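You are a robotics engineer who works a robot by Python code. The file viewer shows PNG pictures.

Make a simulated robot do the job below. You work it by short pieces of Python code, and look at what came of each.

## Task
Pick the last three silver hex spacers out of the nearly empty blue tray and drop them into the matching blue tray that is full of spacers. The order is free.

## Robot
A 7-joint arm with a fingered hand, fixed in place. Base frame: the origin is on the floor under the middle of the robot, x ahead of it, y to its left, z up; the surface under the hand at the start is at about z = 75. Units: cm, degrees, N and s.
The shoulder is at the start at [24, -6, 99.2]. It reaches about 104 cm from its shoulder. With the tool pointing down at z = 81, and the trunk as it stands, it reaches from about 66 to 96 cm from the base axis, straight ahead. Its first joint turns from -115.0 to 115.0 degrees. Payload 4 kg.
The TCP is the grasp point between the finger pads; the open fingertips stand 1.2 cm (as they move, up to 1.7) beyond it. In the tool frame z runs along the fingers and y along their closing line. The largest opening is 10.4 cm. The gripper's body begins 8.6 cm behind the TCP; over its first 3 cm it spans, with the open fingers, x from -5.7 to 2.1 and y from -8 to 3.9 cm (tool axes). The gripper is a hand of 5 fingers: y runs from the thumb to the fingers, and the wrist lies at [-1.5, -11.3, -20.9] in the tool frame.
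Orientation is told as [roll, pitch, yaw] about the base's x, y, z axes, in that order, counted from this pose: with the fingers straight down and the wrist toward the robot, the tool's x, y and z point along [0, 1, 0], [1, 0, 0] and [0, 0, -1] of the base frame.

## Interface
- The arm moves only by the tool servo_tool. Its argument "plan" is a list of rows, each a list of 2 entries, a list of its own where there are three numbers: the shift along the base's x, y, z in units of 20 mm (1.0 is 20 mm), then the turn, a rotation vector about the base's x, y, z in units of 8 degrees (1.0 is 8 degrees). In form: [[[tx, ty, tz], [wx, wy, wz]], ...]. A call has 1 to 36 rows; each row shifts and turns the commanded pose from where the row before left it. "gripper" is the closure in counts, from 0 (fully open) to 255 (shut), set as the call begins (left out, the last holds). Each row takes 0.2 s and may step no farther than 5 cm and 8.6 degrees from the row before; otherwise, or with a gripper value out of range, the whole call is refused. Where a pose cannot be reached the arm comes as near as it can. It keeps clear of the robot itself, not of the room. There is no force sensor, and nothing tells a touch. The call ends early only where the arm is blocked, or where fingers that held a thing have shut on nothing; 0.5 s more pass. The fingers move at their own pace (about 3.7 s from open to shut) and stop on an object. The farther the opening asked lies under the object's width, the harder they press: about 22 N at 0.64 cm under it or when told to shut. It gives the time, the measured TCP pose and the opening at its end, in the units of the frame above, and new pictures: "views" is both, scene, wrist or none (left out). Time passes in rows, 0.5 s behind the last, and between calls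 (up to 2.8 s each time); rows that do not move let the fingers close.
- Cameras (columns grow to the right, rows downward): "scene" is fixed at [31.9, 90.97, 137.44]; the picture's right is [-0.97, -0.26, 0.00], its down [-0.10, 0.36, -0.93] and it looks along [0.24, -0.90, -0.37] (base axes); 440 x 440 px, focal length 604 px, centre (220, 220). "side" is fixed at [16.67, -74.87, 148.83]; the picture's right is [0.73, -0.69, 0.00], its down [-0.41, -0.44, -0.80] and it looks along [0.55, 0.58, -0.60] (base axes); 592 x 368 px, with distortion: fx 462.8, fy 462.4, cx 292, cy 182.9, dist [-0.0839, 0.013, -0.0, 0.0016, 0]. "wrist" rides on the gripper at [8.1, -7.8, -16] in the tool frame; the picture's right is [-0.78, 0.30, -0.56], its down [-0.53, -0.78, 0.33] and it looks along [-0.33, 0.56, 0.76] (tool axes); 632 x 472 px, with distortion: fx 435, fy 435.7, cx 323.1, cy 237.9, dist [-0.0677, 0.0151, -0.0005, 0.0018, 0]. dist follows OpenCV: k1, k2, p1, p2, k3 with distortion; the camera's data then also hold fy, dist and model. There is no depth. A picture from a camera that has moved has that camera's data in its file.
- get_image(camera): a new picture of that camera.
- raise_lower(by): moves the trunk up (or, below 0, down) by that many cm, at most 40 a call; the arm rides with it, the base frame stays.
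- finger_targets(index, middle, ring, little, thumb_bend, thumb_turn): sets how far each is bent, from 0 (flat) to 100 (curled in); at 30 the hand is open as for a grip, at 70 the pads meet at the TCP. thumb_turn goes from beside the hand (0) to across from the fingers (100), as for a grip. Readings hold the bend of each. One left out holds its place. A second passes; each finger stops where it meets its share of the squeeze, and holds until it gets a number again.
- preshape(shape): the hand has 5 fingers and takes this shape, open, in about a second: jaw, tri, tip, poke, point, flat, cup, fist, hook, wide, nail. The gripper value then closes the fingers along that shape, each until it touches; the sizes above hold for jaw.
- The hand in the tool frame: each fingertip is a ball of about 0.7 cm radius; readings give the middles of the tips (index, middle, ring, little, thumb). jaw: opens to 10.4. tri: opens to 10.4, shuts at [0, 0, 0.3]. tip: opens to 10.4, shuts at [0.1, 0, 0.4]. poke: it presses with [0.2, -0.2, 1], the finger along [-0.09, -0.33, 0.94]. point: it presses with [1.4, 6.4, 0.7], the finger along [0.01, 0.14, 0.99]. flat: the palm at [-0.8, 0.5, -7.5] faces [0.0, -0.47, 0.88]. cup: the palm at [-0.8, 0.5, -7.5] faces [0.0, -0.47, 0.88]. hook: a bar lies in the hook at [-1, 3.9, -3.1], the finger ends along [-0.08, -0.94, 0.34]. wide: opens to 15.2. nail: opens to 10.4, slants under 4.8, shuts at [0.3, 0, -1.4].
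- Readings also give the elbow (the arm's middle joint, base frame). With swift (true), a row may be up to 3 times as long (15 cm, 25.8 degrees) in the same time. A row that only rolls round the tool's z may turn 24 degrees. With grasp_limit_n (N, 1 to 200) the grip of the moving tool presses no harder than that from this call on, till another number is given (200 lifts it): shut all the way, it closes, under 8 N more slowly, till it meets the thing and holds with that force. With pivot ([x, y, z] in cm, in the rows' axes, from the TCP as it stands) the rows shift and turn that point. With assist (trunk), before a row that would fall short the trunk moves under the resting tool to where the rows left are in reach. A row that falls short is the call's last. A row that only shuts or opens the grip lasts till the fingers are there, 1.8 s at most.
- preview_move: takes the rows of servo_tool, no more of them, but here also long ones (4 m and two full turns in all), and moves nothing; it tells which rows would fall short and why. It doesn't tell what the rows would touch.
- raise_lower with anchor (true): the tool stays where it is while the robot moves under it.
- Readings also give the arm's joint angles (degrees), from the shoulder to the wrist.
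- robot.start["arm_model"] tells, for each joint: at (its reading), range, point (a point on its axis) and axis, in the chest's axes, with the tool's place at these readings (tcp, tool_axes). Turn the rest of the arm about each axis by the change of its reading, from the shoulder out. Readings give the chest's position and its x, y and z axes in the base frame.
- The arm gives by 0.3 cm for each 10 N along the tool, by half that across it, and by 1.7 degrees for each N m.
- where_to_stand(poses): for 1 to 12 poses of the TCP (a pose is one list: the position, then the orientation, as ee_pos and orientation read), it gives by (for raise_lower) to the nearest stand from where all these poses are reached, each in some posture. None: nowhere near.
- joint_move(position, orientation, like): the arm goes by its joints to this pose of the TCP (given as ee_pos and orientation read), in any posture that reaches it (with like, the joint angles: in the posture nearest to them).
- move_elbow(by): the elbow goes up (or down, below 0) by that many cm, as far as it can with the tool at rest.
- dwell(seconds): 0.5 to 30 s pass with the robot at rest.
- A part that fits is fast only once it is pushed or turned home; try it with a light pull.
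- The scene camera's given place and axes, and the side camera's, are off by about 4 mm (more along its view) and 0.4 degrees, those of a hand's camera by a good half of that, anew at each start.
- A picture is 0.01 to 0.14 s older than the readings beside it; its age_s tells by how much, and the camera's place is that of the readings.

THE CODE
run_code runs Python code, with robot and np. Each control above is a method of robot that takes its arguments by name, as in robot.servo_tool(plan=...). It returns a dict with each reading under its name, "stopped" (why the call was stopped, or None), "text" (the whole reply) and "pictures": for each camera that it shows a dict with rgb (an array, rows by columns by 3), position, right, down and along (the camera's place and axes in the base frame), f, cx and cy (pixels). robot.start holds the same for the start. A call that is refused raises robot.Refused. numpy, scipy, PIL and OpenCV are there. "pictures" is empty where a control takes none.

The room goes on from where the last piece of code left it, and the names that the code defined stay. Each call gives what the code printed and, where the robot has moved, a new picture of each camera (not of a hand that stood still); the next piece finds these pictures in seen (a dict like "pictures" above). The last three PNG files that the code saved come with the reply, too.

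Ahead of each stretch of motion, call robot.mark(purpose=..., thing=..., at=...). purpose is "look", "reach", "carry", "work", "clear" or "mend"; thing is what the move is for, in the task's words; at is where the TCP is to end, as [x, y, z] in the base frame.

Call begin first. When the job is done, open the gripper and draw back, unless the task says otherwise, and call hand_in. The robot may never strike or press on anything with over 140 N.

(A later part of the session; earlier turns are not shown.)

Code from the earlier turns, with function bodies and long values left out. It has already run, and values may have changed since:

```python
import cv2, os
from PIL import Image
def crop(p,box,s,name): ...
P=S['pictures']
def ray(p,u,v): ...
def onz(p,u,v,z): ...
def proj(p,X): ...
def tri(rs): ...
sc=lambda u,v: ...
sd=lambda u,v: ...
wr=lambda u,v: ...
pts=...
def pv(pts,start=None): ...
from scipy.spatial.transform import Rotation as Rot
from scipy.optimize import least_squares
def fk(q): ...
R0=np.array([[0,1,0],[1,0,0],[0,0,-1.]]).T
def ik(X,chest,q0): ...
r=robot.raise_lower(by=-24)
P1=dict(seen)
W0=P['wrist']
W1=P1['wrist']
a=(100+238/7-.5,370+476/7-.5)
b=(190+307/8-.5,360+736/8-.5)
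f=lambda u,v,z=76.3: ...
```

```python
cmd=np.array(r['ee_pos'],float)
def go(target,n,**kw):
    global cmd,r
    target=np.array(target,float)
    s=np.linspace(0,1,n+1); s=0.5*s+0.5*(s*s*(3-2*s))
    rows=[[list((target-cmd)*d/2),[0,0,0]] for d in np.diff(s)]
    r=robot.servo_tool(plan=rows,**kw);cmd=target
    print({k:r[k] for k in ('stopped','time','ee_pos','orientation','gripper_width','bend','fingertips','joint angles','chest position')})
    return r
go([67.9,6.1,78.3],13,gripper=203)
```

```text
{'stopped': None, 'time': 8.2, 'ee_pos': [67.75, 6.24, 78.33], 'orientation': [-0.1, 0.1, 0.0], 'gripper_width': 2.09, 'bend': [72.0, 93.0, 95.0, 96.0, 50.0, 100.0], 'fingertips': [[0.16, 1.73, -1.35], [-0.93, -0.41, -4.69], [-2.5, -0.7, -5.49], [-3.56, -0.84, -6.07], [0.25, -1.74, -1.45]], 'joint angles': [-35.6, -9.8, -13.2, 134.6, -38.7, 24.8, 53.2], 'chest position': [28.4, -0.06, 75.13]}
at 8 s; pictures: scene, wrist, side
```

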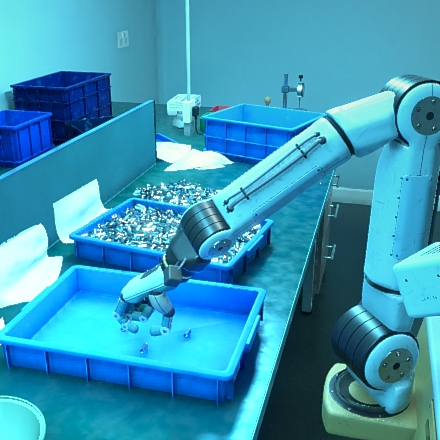

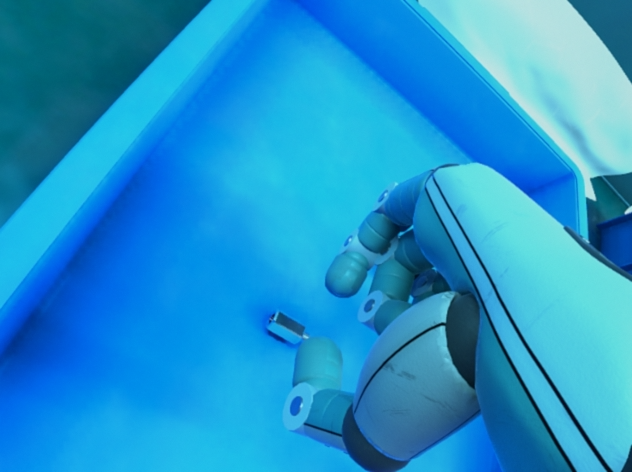

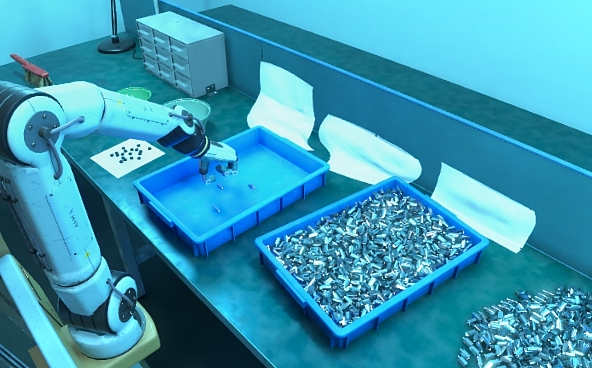

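```python
P2=dict(seen);W2=P2['wrist'];r2=r
def tips(r):
    R=Rot.from_euler('xyz',r['orientation'],degrees=True).as_matrix()@R0
    return np.array(r['ee_pos'])+np.array(r['fingertips'])@R.T
from PIL import ImageDraw
def over(p,box,s,name,balls=(),pts=()):
    im=Image.fromarray(p['rgb']).crop(box);im=im.resize((im.width*s,im.height*s),Image.BICUBIC)
    d=ImageDraw.Draw(im)
    for X in balls:
        u,v=(proj(p,X)[0]+.5-box[:2])*s;rr=0.7*p['f']/((X-p['position'])@p['along'])*s
        d.ellipse([u-rr,v-rr,u+rr,v+rr],outline='red')
    for X in pts:
        u,v=(proj(p,np.array(X,float))[0]+.5-box[:2])*s;d.ellipse([u-3,v-3,u+3,v+3],fill='red')
    im.save(name)
T=tips(r);print(T)
over(W2,(250,240,390,400),7,'c.png',T[[0,4]])
over(P2['scene'],(105,290,200,365),10,'a.png',T[[0,4]])
over(P2['side'],(185,150,265,220),10,'b.png',T[[0,4]])
```

```text
[[69.48  6.4  79.68]
 [67.35  5.32 83.02]
 [67.06  3.75 83.83]
 [66.92  2.69 84.41]
 [66.01  6.49 79.78]]
at 8 s; pictures: c.png, a.png, b.png
```

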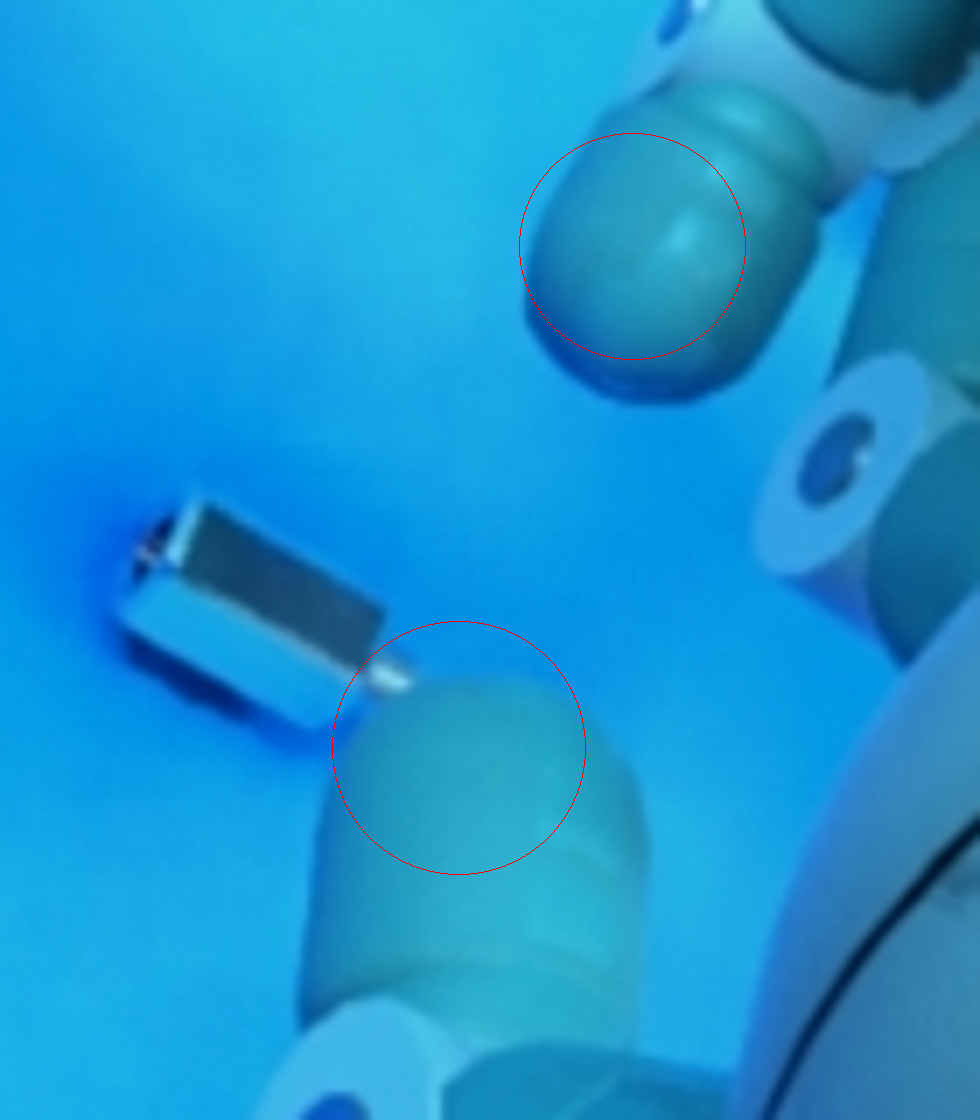

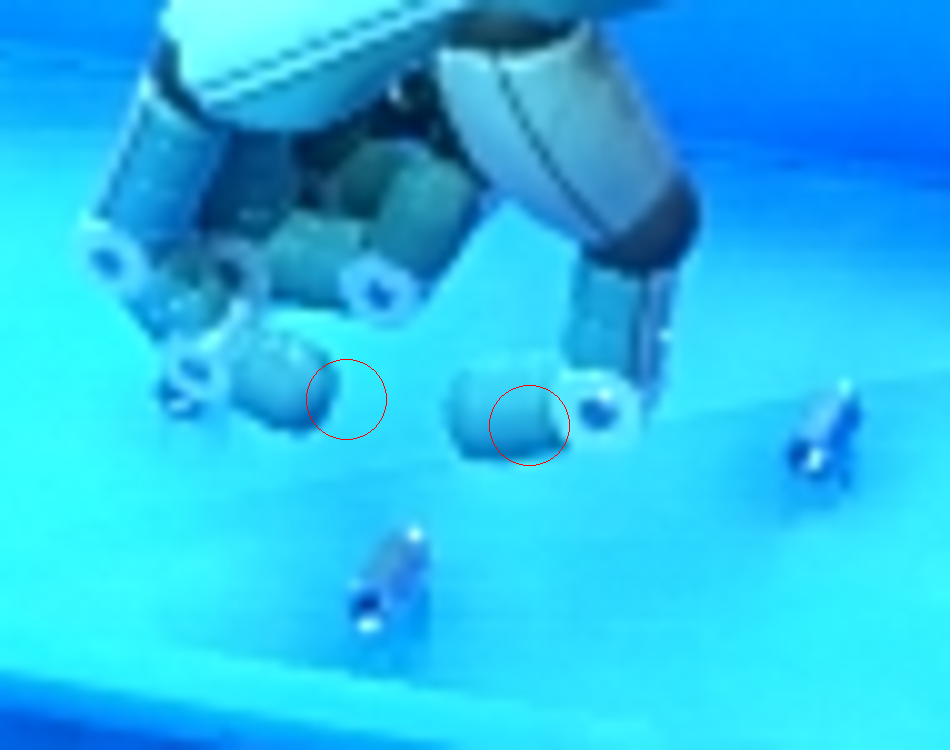

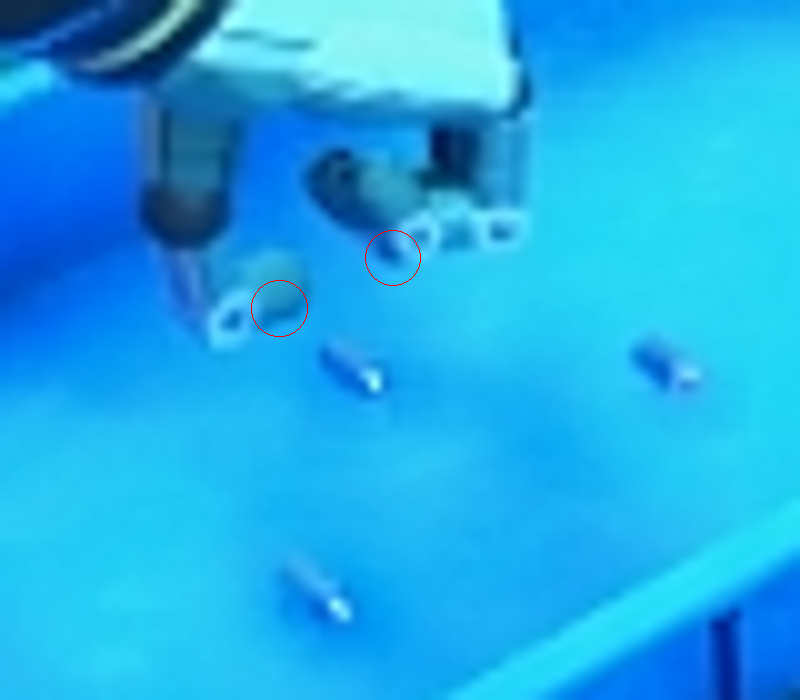

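```python
def cp(box,s):return lambda u,v:(box[0]+u/s-.5,box[1]+v/s-.5)
w2=cp((250,240),7);s2=cp((105,290),10);d2=cp((185,150),10)
def corr(p,e):
    q=dict(p);R=np.array([p['right'],p['down'],p['along']]).T
    q['position']=np.array(p['position'])+R@e[:3]
    R=R@Rot.from_rotvec(np.radians(e[3:])).as_matrix()
    q['right'],q['down'],q['along']=R.T;return q
CI={'scene':0,'side':1,'wrist':2}
obs=[] # cam,pic,name or fixed point,offset,uv,sigma
for k,l in pts.items():
    if 'floor' in k: continue
    for c,u,v in l: obs.append((c,P[c],k,0,(u,v),1.3))
up=np.array([0,0,.46])
obs+=[('wrist',W0,'B',up,a,.5),('wrist',W1,'B',up,b,.7),('wrist',W2,'B',up,w2(279,584),.7),
('scene',P['scene'],'B',0,s2(389,583),.5),('side',P['side'],'B',0,d2(350,366),.5),
('wrist',W0,'A',up,cp((100,370),7)(760,226),.5),('scene',P['scene'],'A',0,(124.5,326.8),.5),('side',P['side'],'A',0,d2(666,365),.5),
('scene',P['scene'],'C',0,s2(825,433),.5),('side',P['side'],'C',0,d2(313,589),.5),
('scene',P['scene'],T[0],0,s2(296,388),.7),('scene',P['scene'],T[4],0,s2(486,413),.7),
('side',P['side'],T[4],0,d2(278,286),1),
('wrist',W2,T[0],0,w2(655,282),2),('wrist',W2,T[4],0,w2(482,802),2)]
def ba(obs):
    names=sorted({o[2] for o in obs if isinstance(o[2],str)})
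    X0=[tri([ray(o[1],*o[4]) for o in obs if isinstance(o[2],str) and o[2]==n])[0] for n in names]
    sig=np.r_[.3,.3,.6,.3,.3,.3,.3,.3,.6,.3,.3,.3,.18,.18,.3,.18,.18,.18]
    def f(x):
        res=list(x[:18]/sig)
        for c,p,n,off,uv,s in obs:
            X=(x[18+3*names.index(n):][:3] if isinstance(n,str) else n)+off
            res+=list((proj(corr(p,x[6*CI[c]:][:6]),X)[0]-uv)/s)
        return np.array(res)
    s=least_squares(f,np.r_[np.zeros(18),np.ravel(X0)])
    sd_=np.sqrt(np.diag(np.linalg.inv(s.jac.T@s.jac)))
    print(s.x[:18].reshape(3,6))
    for i,n in enumerate(names):print(n,s.x[18+3*i:][:3],sd_[18+3*i:][:3])
    print(s.fun[18:].round(1));return s.x[:18].reshape(3,6)
E=ba(obs)
```

```text
[[ 0.16  0.04  0.01 -0.1   0.32 -0.04]
 [ 0.02  0.13 -0.25 -0.24  0.03 -0.15]
 [-0.19 -0.21 -0.07  0.13  0.27  0.02]]
A [73.91  1.12 76.02] [0.1  0.12 0.16]
B [67.97  6.6  75.98] [0.08 0.1  0.14]
C [61.96  0.01 76.03] [0.11 0.17 0.15]
E f+ [89.68 16.54 80.92] [0.21 0.17 0.28]
E f- [ 89.78 -10.42  81.17] [0.22 0.24 0.29]
E n+ [49.97 16.48 80.85] [0.2  0.34 0.27]
E n- [ 50.22 -10.7   81.09] [0.22 0.33 0.27]
F f+ [ 98.34 -25.72  80.8 ] [0.34 0.36 0.33]
F f- [ 94.18 -52.38  80.82] [0.4  0.38 0.39]
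F n+ [ 59.23 -19.45  80.88] [0.24 0.32 0.28]
F n- [ 55.16 -46.36  80.82] [0.27 0.32 0.36]
paper [98.95  3.01 75.19] [0.37 0.22 0.48]
[-0.4 -0.2 -0.6  0.5  0.2  0.1  0.1 -0.1 -0.2 -0.1  0.6 -0.5 -0.3  0.4
 -0.2  0.   0.2 -0.4 -0.1  0.3 -0.2 -0.1 -0.1  0.2  0.3  0.2  0.1 -0.2
 -0.1 -0.1 -0.   0.1 -0.1 -0.1 -0.   0.1  0.2 -0.2 -0.1  0.1  1.2 -0.7
 -1.8  1.4  0.8 -0.8 -0.1  0.2  0.4  0.4  0.2 -0.1  0.   0.1 -0.5  0.1
 -0.1 -0.  -0.1  0.1  0.9 -0.1  0.  -0.  -0.  -0.3 -0.5  0.3 -0.2 -1. ]
at 8 s; pictures: none, as the robot has not moved
```

```python
cmd=np.array(r['ee_pos'])
go([67.95,6.33,75.15],5)
P3={c:robot.get_image(camera=c)['pictures'][c] for c in CI};r3=r
T=tips(r);print(T)
over(corr(P3['wrist'],E[2]),(270,240,410,400),7,'c.png',T[[0,4]],[[67.97,6.6,76.44]])
over(corr(P3['scene'],E[0]),(105,305,200,380),10,'a.png',T[[0,4]])
```

```text
{'stopped': None, 'time': 9.7, 'ee_pos': [67.93, 6.06, 75.02], 'orientation': [-0.1, 0.1, -0.1], 'gripper_width': 2.09, 'bend': [72.0, 93.0, 95.0, 96.0, 50.0, 100.0], 'fingertips': [[0.16, 1.73, -1.35], [-0.93, -0.41, -4.69], [-2.5, -0.7, -5.49], [-3.56, -0.84, -6.07], [0.25, -1.74, -1.45]], 'joint angles': [-32.5, -6.6, -11.0, 137.6, -45.9, 19.3, 61.1], 'chest position': [28.4, -0.06, 75.13]}
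[[69.66  6.22 76.37]
 [67.53  5.14 79.71]
 [67.24  3.57 80.52]
 [67.09  2.51 81.1 ]
 [66.19  6.32 76.47]]
at 10 s; pictures: scene, wrist, side, c.png, a.png
```

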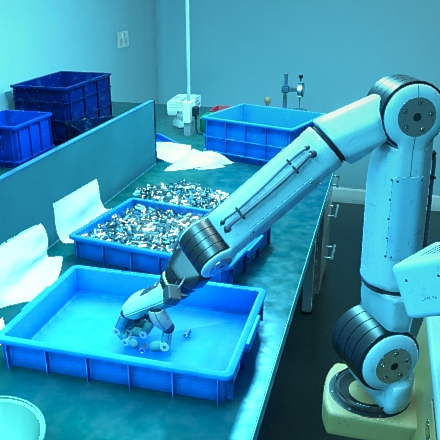

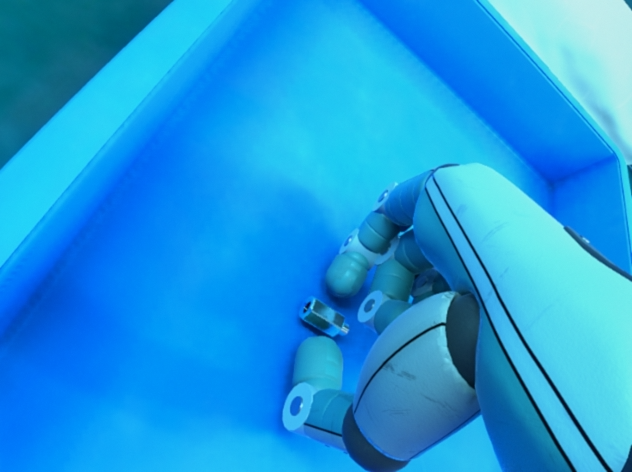

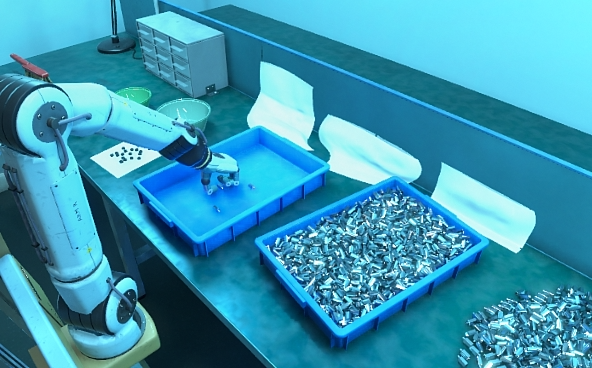

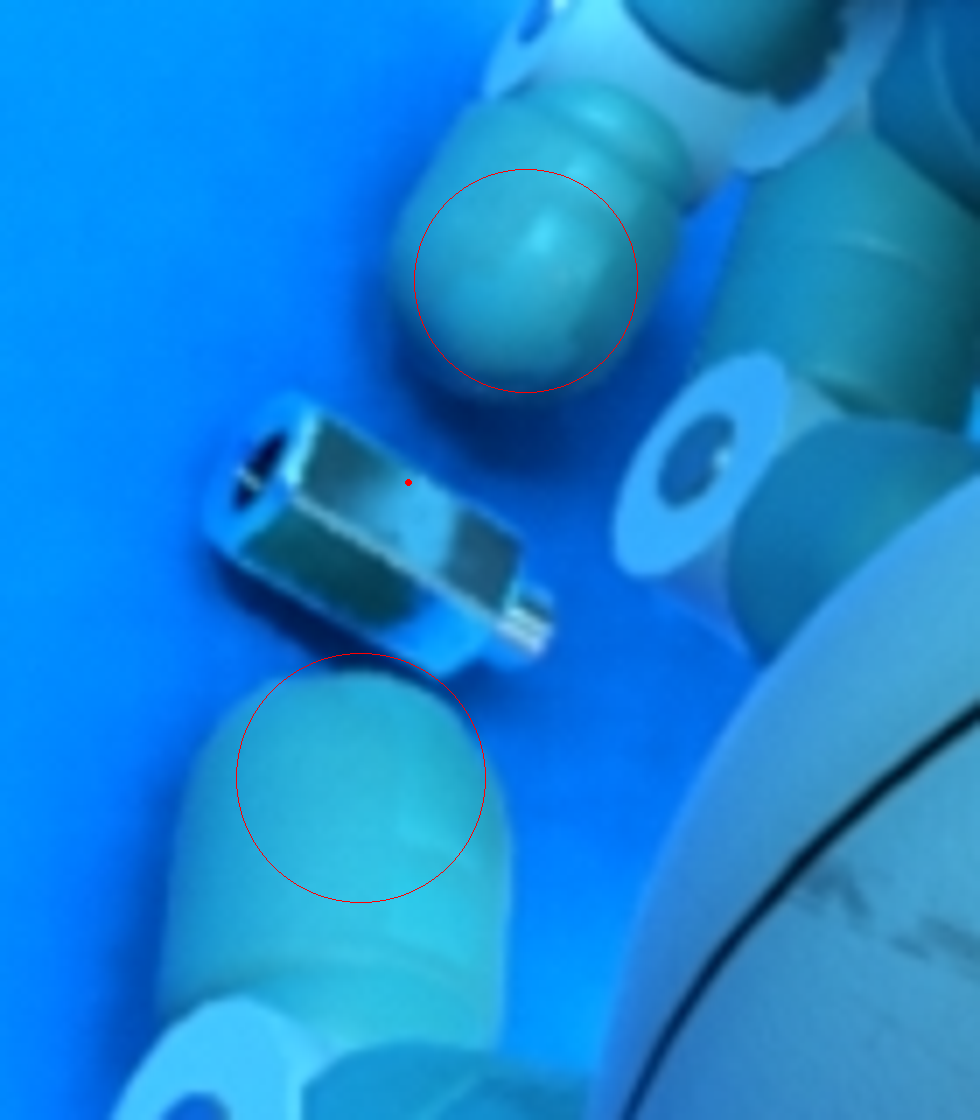

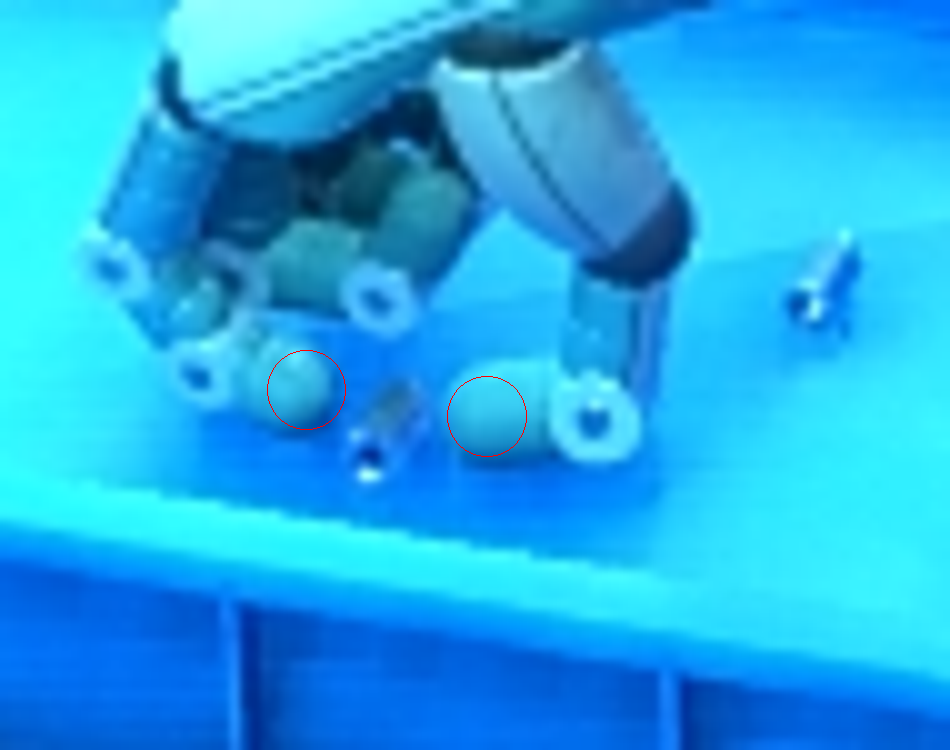

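```python
go(cmd+[-0.03,0.12,-0.4],2)
P4={c:robot.get_image(camera=c)['pictures'][c] for c in CI};r4=r
T=tips(r);print(T)
over(corr(P4['wrist'],E[2]),(270,240,410,400),7,'c.png',T[[0,4]],[[67.97,6.6,76.44]])
over(corr(P4['scene'],E[0]),(105,305,200,380),10,'a.png',T[[0,4]])
```

```text
{'stopped': None, 'time': 10.5, 'ee_pos': [68.01, 6.3, 74.66], 'orientation': [0.0, 0.0, -0.1], 'gripper_width': 2.12, 'bend': [72.0, 93.0, 95.0, 96.0, 50.0, 100.0], 'fingertips': [[0.23, 1.86, -1.38], [-0.93, -0.41, -4.69], [-2.5, -0.7, -5.49], [-3.56, -0.84, -6.07], [0.25, -1.74, -1.45]], 'joint angles': [-32.1, -6.1, -10.5, 137.8, -47.4, 18.9, 62.8], 'chest position': [28.4, -0.06, 75.14]}
[[69.87  6.53 76.04]
 [67.6   5.37 79.35]
 [67.31  3.8  80.15]
 [67.16  2.74 80.73]
 [66.27  6.55 76.11]]
at 11 s; pictures: scene, wrist, side, c.png, a.png
```

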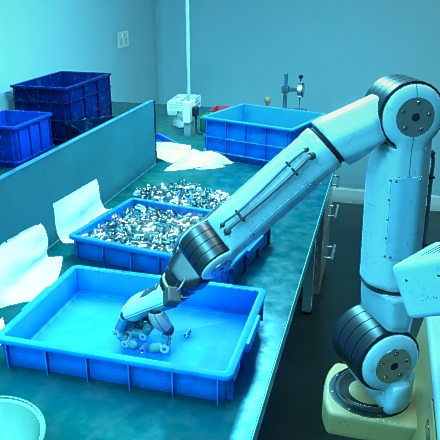

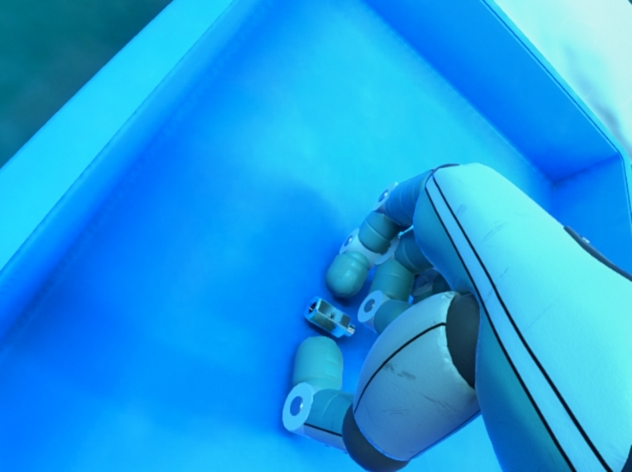

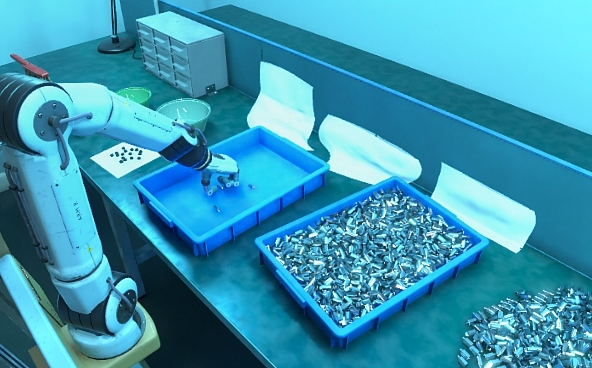

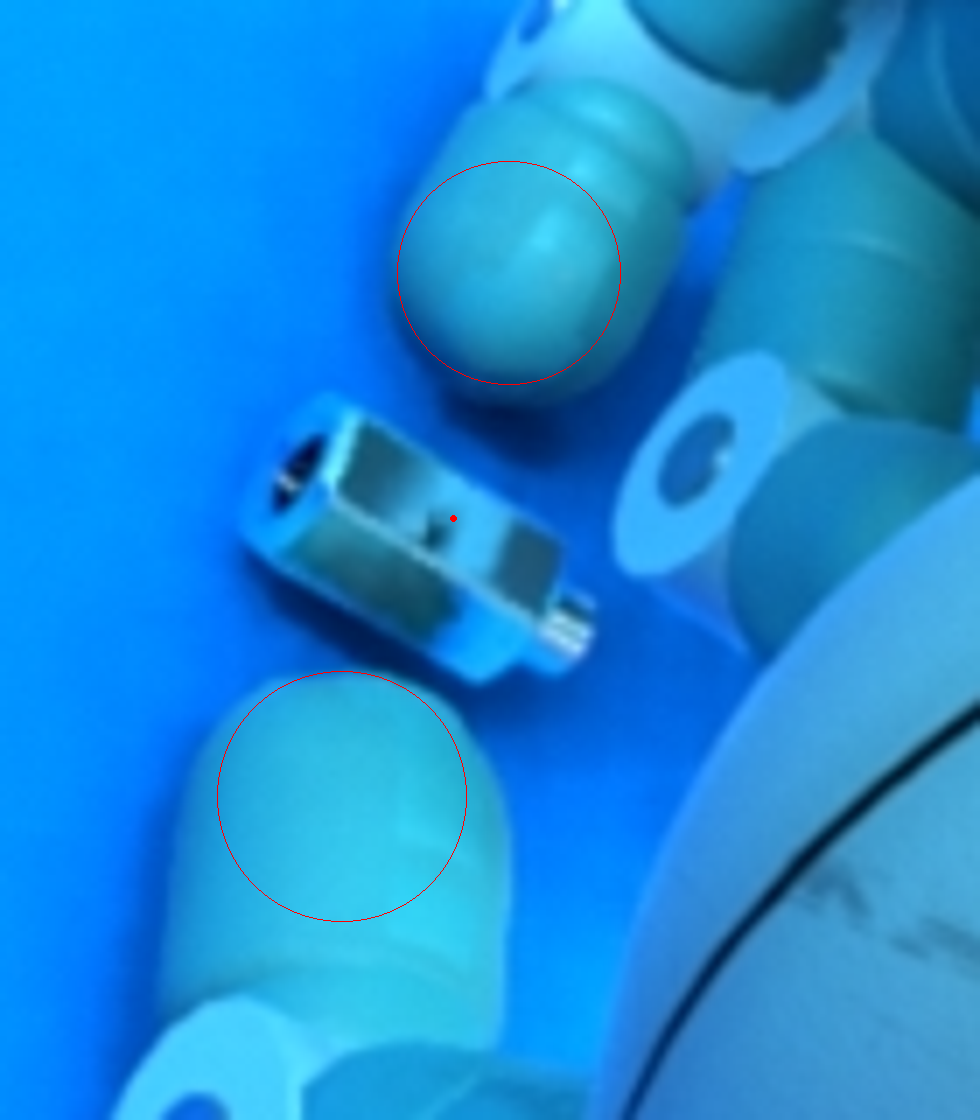

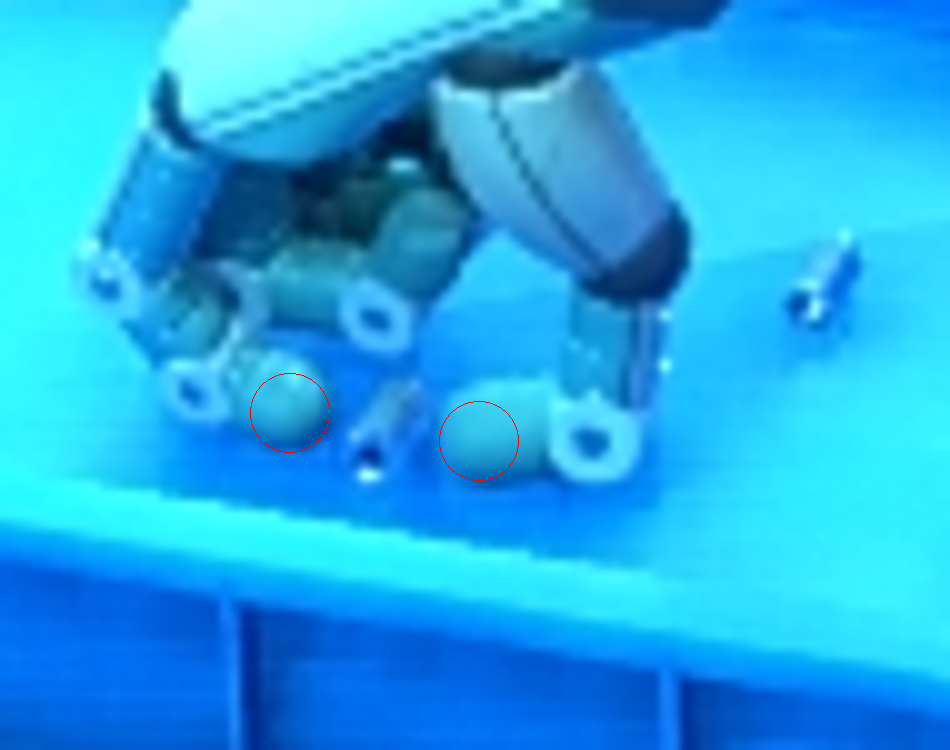

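```python
go(cmd,1,gripper=255,grasp_limit_n=5)
def look(sbox=(105,305,200,380)):
    Q={c:robot.get_image(camera=c)['pictures'][c] for c in ('wrist','scene')}
    T=tips(r)
    over(corr(Q['wrist'],E[2]),(270,240,410,400),6,'c.png',T[[0,4]])
    over(corr(Q['scene'],E[0]),sbox,8,'a.png',T[[0,4]])
    return Q
print(r['text'])
```

```text
{'stopped': None, 'time': 12.4, 'ee_pos': [67.99, 6.32, 74.62], 'orientation': [0.0, 0.1, -0.1], 'gripper_width': 0.87, 'bend': [75.0, 97.0, 99.0, 100.0, 50.0, 100.0], 'fingertips': [[0.34, 0.99, -1.51], [-0.87, -0.39, -5.37], [-2.5, -0.74, -6.12], [-3.58, -0.83, -6.75], [0.3, -1.19, -1.6]], 'joint angles': [-32.1, -6.1, -10.5, 137.9, -47.4, 18.8, 62.8], 'chest position': [28.4, -0.06, 75.14]}
time: 12.4
ee_pos: [67.99, 6.32, 74.62]
orientation: [0.0, 0.1, -0.1]
gripper_width: 0.87
shape: nail
bend: [75.0, 97.0, 99.0, 100.0, 50.0, 100.0]
fingertips: [[0.34, 0.99, -1.51], [-0.87, -0.39, -5.37], [-2.5, -0.74, -6.12], [-3.58, -0.83, -6.75], [0.3, -1.19, -1.6]]
joint angles: [-32.1, -6.1, -10.5, 137.9, -47.4, 18.8, 62.8]
elbow: [28.11, -7.0, 117.66]
joints allow a turn about the tool's z of: [210.0, 0.0]
trunk travel left (down, up): [-28.7, 62.3]
chest position: [28.4, -0.06, 75.14]
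chest axes: [[1.0, 0.0, -0.0009], [0.0, 1.0, 0.0001], [0.0009, -0.0001, 1.0]]
at 12 s; pictures: scene, wrist, side
```

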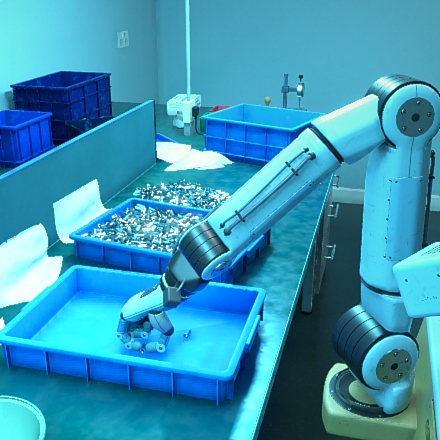

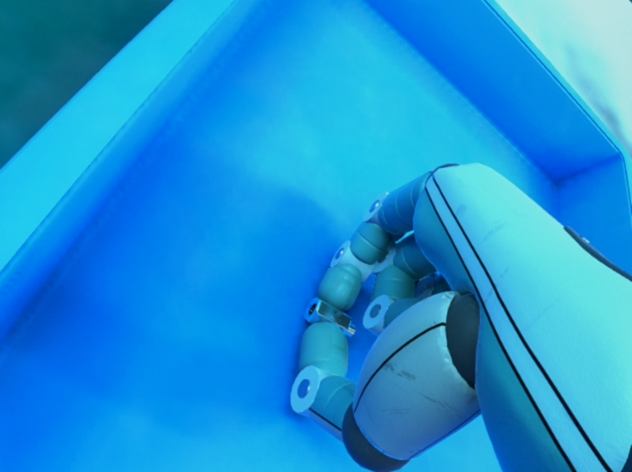

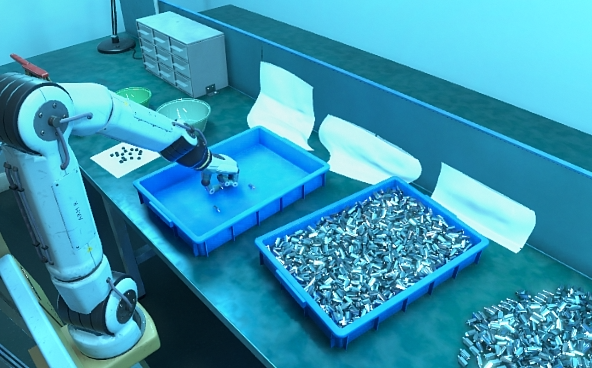

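```python
robot.mark(purpose="carry",thing="first silver hex spacer",at=[73,-32,82.5])
def lift(n=4):
    global cmd,r
    r=robot.servo_tool(plan=[[[0,0,.4],[0,0,0]]]*n);cmd=cmd+[0,0,.8*n]
    print({k:r[k] for k in ('stopped','time','ee_pos','orientation','gripper_width','fingertips','joint angles')})
lift(4)
Q=look((105,290,200,365))
cur=np.array(r['ee_pos'])
_=pv([[68.5,5,80.5],[70,0,83.5],[71,-8,85],[72,-20,85],[73,-29,84.5],[73,-32,83]])
```

```text
{'stopped': None, 'time': 13.7, 'ee_pos': [68.08, 6.12, 77.73], 'orientation': [-0.1, 0.1, 0.0], 'gripper_width': 0.65, 'fingertips': [[0.35, 0.86, -1.39], [-1.01, -0.32, -5.62], [-2.54, -0.5, -6.39], [-3.72, -0.64, -6.89], [0.34, -1.13, -1.63]], 'joint angles': [-34.4, -9.1, -12.3, 134.8, -39.1, 23.9, 53.6]}
[[68.5, 5, 80.5], [70, 0, 83.5], [71, -8, 85], [72, -20, 85], [73, -29, 84.5], [73, -32, 83]] 
  every row is in reach
fingertips at the last pose, as now bent (base frame): [[73.8, -31.4, 84.5], [72.6, -32.7, 88.8], [72.4, -34.3, 89.5], [72.3, -35.5, 90.0], [71.8, -31.5, 84.7]]
at 14 s; pictures: scene, wrist, side, c.png, a.png
```

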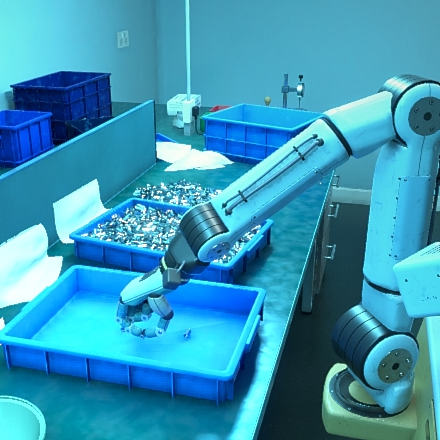

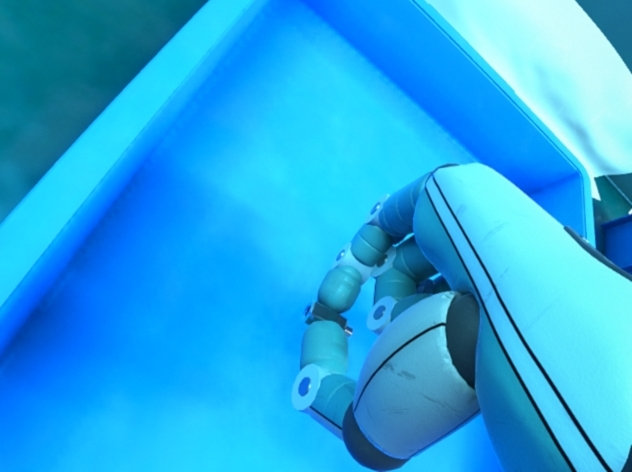

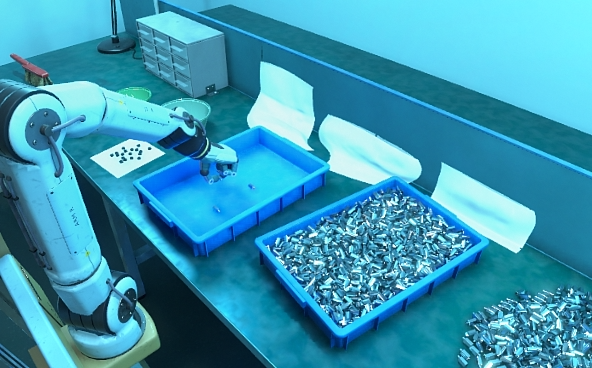

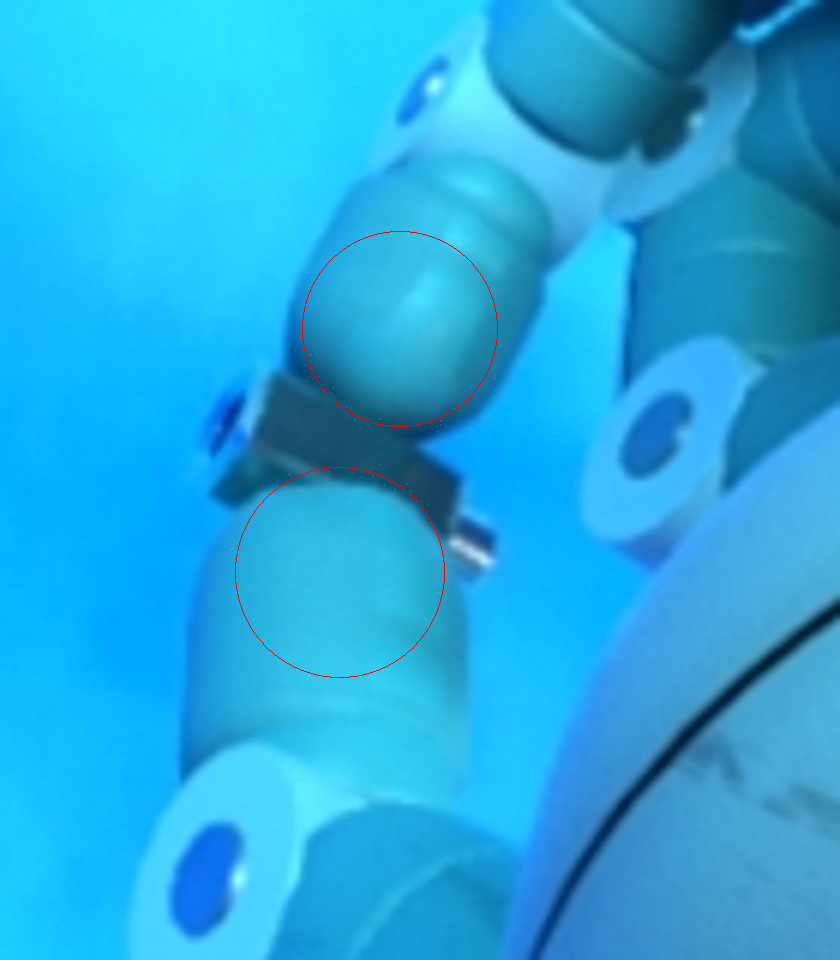

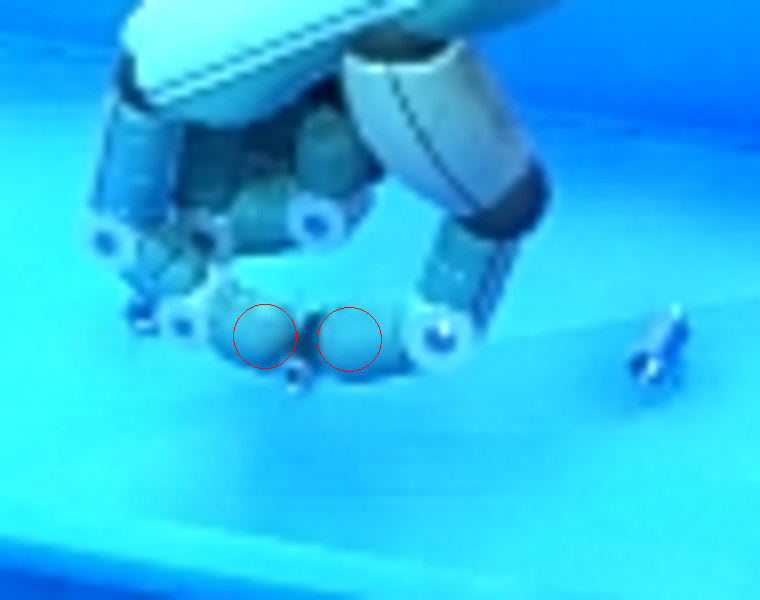

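```python
from scipy.interpolate import PchipInterpolator
def pathrows(wps,n,start=None):
    W=np.array([cmd if start is None else start]+[np.array(w,float) for w in wps])
    L=np.r_[0,np.cumsum(np.linalg.norm(np.diff(W,axis=0),axis=1))]
    s=np.linspace(0,1,n+1); s=0.3*s+0.7*(s*s*(3-2*s))
    X=PchipInterpolator(L,W)(s*L[-1])
    return [[list(d/2),[0,0,0]] for d in np.diff(X,axis=0)],W[-1]
def path(wps,n,**kw):
    global cmd,r
    rows,end=pathrows(wps,n)
    t=robot.preview_move(plan=rows)['text']
    if 'every row' not in t: print('NOT MOVED',t);return
    r=robot.servo_tool(plan=rows,**kw);cmd=end
    print({k:r[k] for k in ('stopped','time','ee_pos','orientation','gripper_width','fingertips','joint angles','chest position')})
path([[68.4,5.2,80.5],[69.5,0,83.5],[70.7,-8,85],[72,-20,85],[73,-32,83.5]],16)
```

```text
{'stopped': None, 'time': 17.5, 'ee_pos': [73.11, -32.28, 83.44], 'orientation': [0.0, 0.1, 0.0], 'gripper_width': 0.65, 'fingertips': [[0.35, 0.86, -1.39], [-1.01, -0.32, -5.62], [-2.54, -0.5, -6.39], [-3.72, -0.64, -6.89], [0.34, -1.13, -1.63]], 'joint angles': [-77.2, -13.3, -107.8, 110.3, 12.9, 34.9, -43.1], 'chest position': [28.41, -0.1, 75.13]}
at 17 s; pictures: scene, wrist, side
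```

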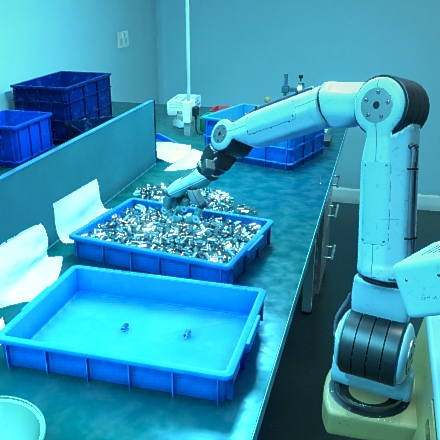

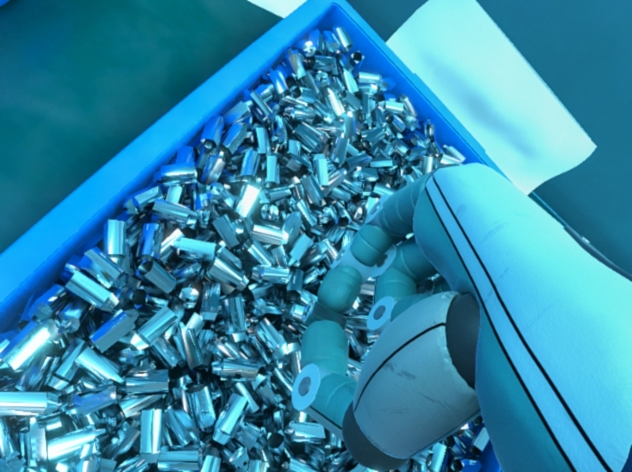

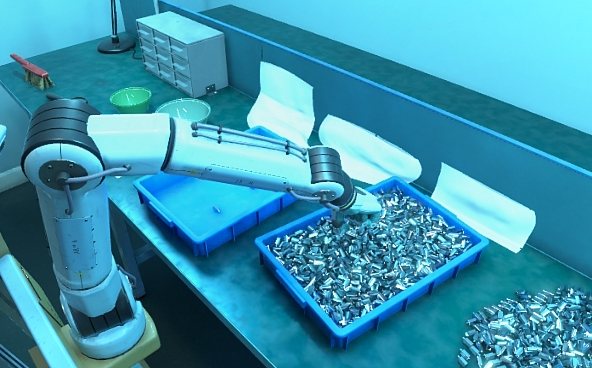

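```python
P5=dict(seen)
def ortho(p,z,xr=(66,82),yr=(-34,-23.5),st=.08):
    xs,ys=np.meshgrid(np.arange(*xr,st),np.arange(*yr,st))
    uv=proj(p,np.c_[xs.ravel(),ys.ravel(),np.full(xs.size,z)]).astype(np.float32).reshape(*xs.shape,2)
    g=p['rgb'][...,1].astype(np.float32)
    o=cv2.remap(g,uv[...,0],uv[...,1],cv2.INTER_LINEAR)
    return cv2.GaussianBlur(o,(0,0),3)-cv2.GaussianBlur(o,(0,0),12)
for z in np.arange(78,83.1,.4):
    kw=dict(xr=(67,82),yr=(-31.5,-25.5))
    a_=ortho(corr(P5['wrist'],E[2]),z,**kw);b_=ortho(corr(P['side'],E[1]),z,**kw);c_=ortho(corr(P['scene'],E[0]),z,**kw)
    kw=dict(xr=(67,82),yr=(-39,-29))
    d_=ortho(corr(P['side'],E[1]),z,**kw);e_=ortho(corr(P['scene'],E[0]),z,**kw)
    cc=lambda a,b:round(np.corrcoef(a.ravel(),b.ravel())[0,1],2)
    print(round(z,1),cc(a_,b_),cc(a_,c_),cc(d_,e_))
over(corr(P5['wrist'],E[2]),(200,200,420,440),5,'c.png')
over(corr(P5['scene'],E[0]),(130,170,240,260),8,'a.png',pts=[[73,-32,z] for z in (79,80,81,82,83,84)])
```

```text
78.0 -0.06 0.11 -0.05
78.4 -0.03 0.04 -0.05
78.8 0.11 -0.08 -0.04
79.2 0.34 -0.0 0.08
79.6 0.45 0.22 0.01
80.0 0.31 0.28 0.03
80.4 0.12 0.11 0.13
80.8 -0.01 0.03 0.03
81.2 -0.1 0.07 0.03
81.6 -0.1 -0.04 0.07
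82.0 0.0 -0.08 0.12
82.4 0.1 -0.04 -0.0
82.8 0.05 -0.06 -0.13
at 17 s; pictures: c.png, a.png
```

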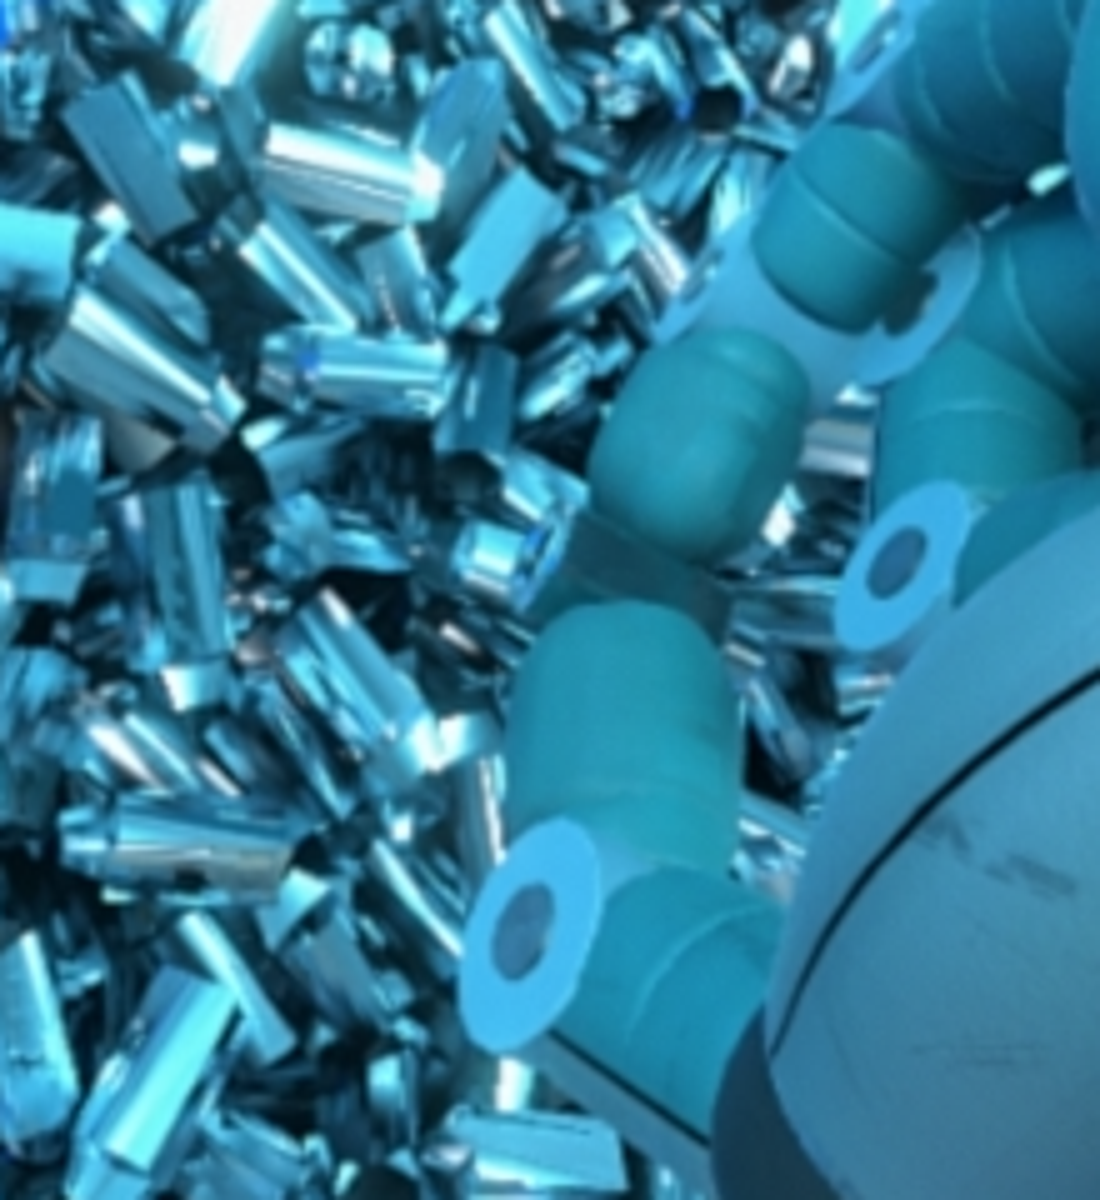

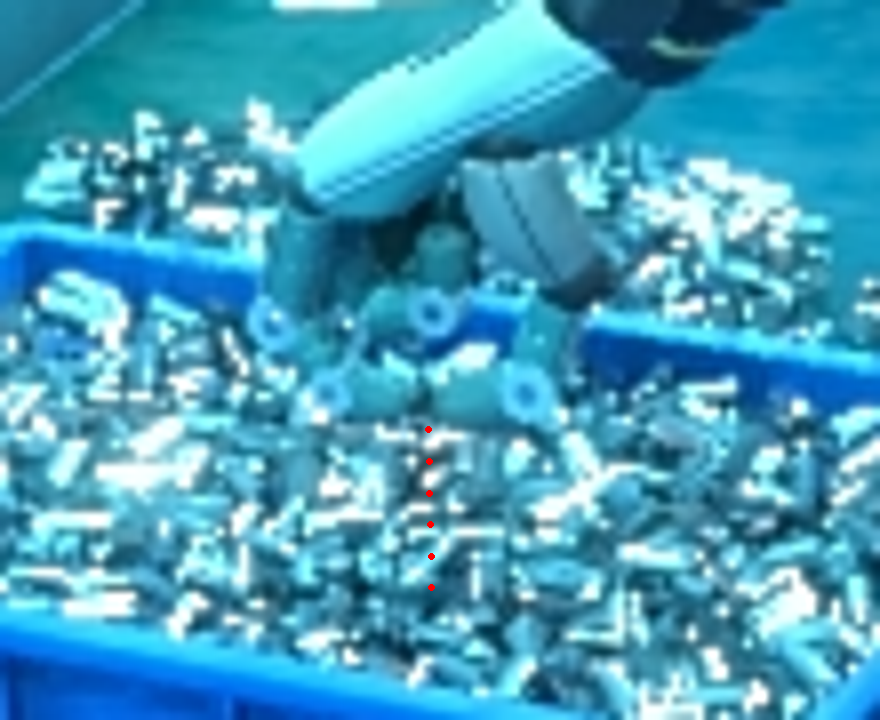

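```python
go([73.1,-32.6,81.1],3)
robot.mark(purpose="clear",thing="first silver hex spacer",at=[73.1,-32.6,81.1])
Wb=robot.get_image(camera='wrist')['pictures']['wrist']
go(cmd,1,gripper=203)
Wa=robot.get_image(camera='wrist')['pictures']['wrist']
def pair(Wb,Wa):
    im=np.hstack([Wb['rgb'][220:420,210:400],Wa['rgb'][220:420,210:400]]);Image.fromarray(im).resize((im.shape[1]*4,im.shape[0]*4),Image.BICUBIC).save('c.png')
pair(Wb,Wa)
```

```text
{'stopped': None, 'time': 18.5, 'ee_pos': [73.24, -32.89, 81.05], 'orientation': [-0.1, 0.1, 0.0], 'gripper_width': 0.65, 'bend': [75.0, 100.0, 100.0, 100.0, 50.0, 100.0], 'fingertips': [[0.35, 0.86, -1.39], [-1.01, -0.32, -5.62], [-2.54, -0.5, -6.39], [-3.72, -0.64, -6.89], [0.34, -1.13, -1.63]], 'joint angles': [-82.0, -14.5, -113.2, 112.2, 13.8, 31.7, -45.3], 'chest position': [28.41, -0.1, 75.14]}
{'stopped': None, 'time': 20.2, 'ee_pos': [73.25, -32.94, 81.04], 'orientation': [-0.1, 0.1, 0.0], 'gripper_width': 2.1, 'bend': [72.0, 93.0, 96.0, 97.0, 50.0, 100.0], 'fingertips': [[0.23, 1.8, -1.45], [-0.87, -0.36, -4.8], [-2.45, -0.67, -5.57], [-3.75, -0.69, -6.28], [0.33, -1.78, -1.64]], 'joint angles': [-82.1, -14.5, -113.3, 112.2, 13.7, 31.7, -45.3], 'chest position': [28.41, -0.1, 75.14]}
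at 21 s; pictures: scene, wrist, side, c.png
```

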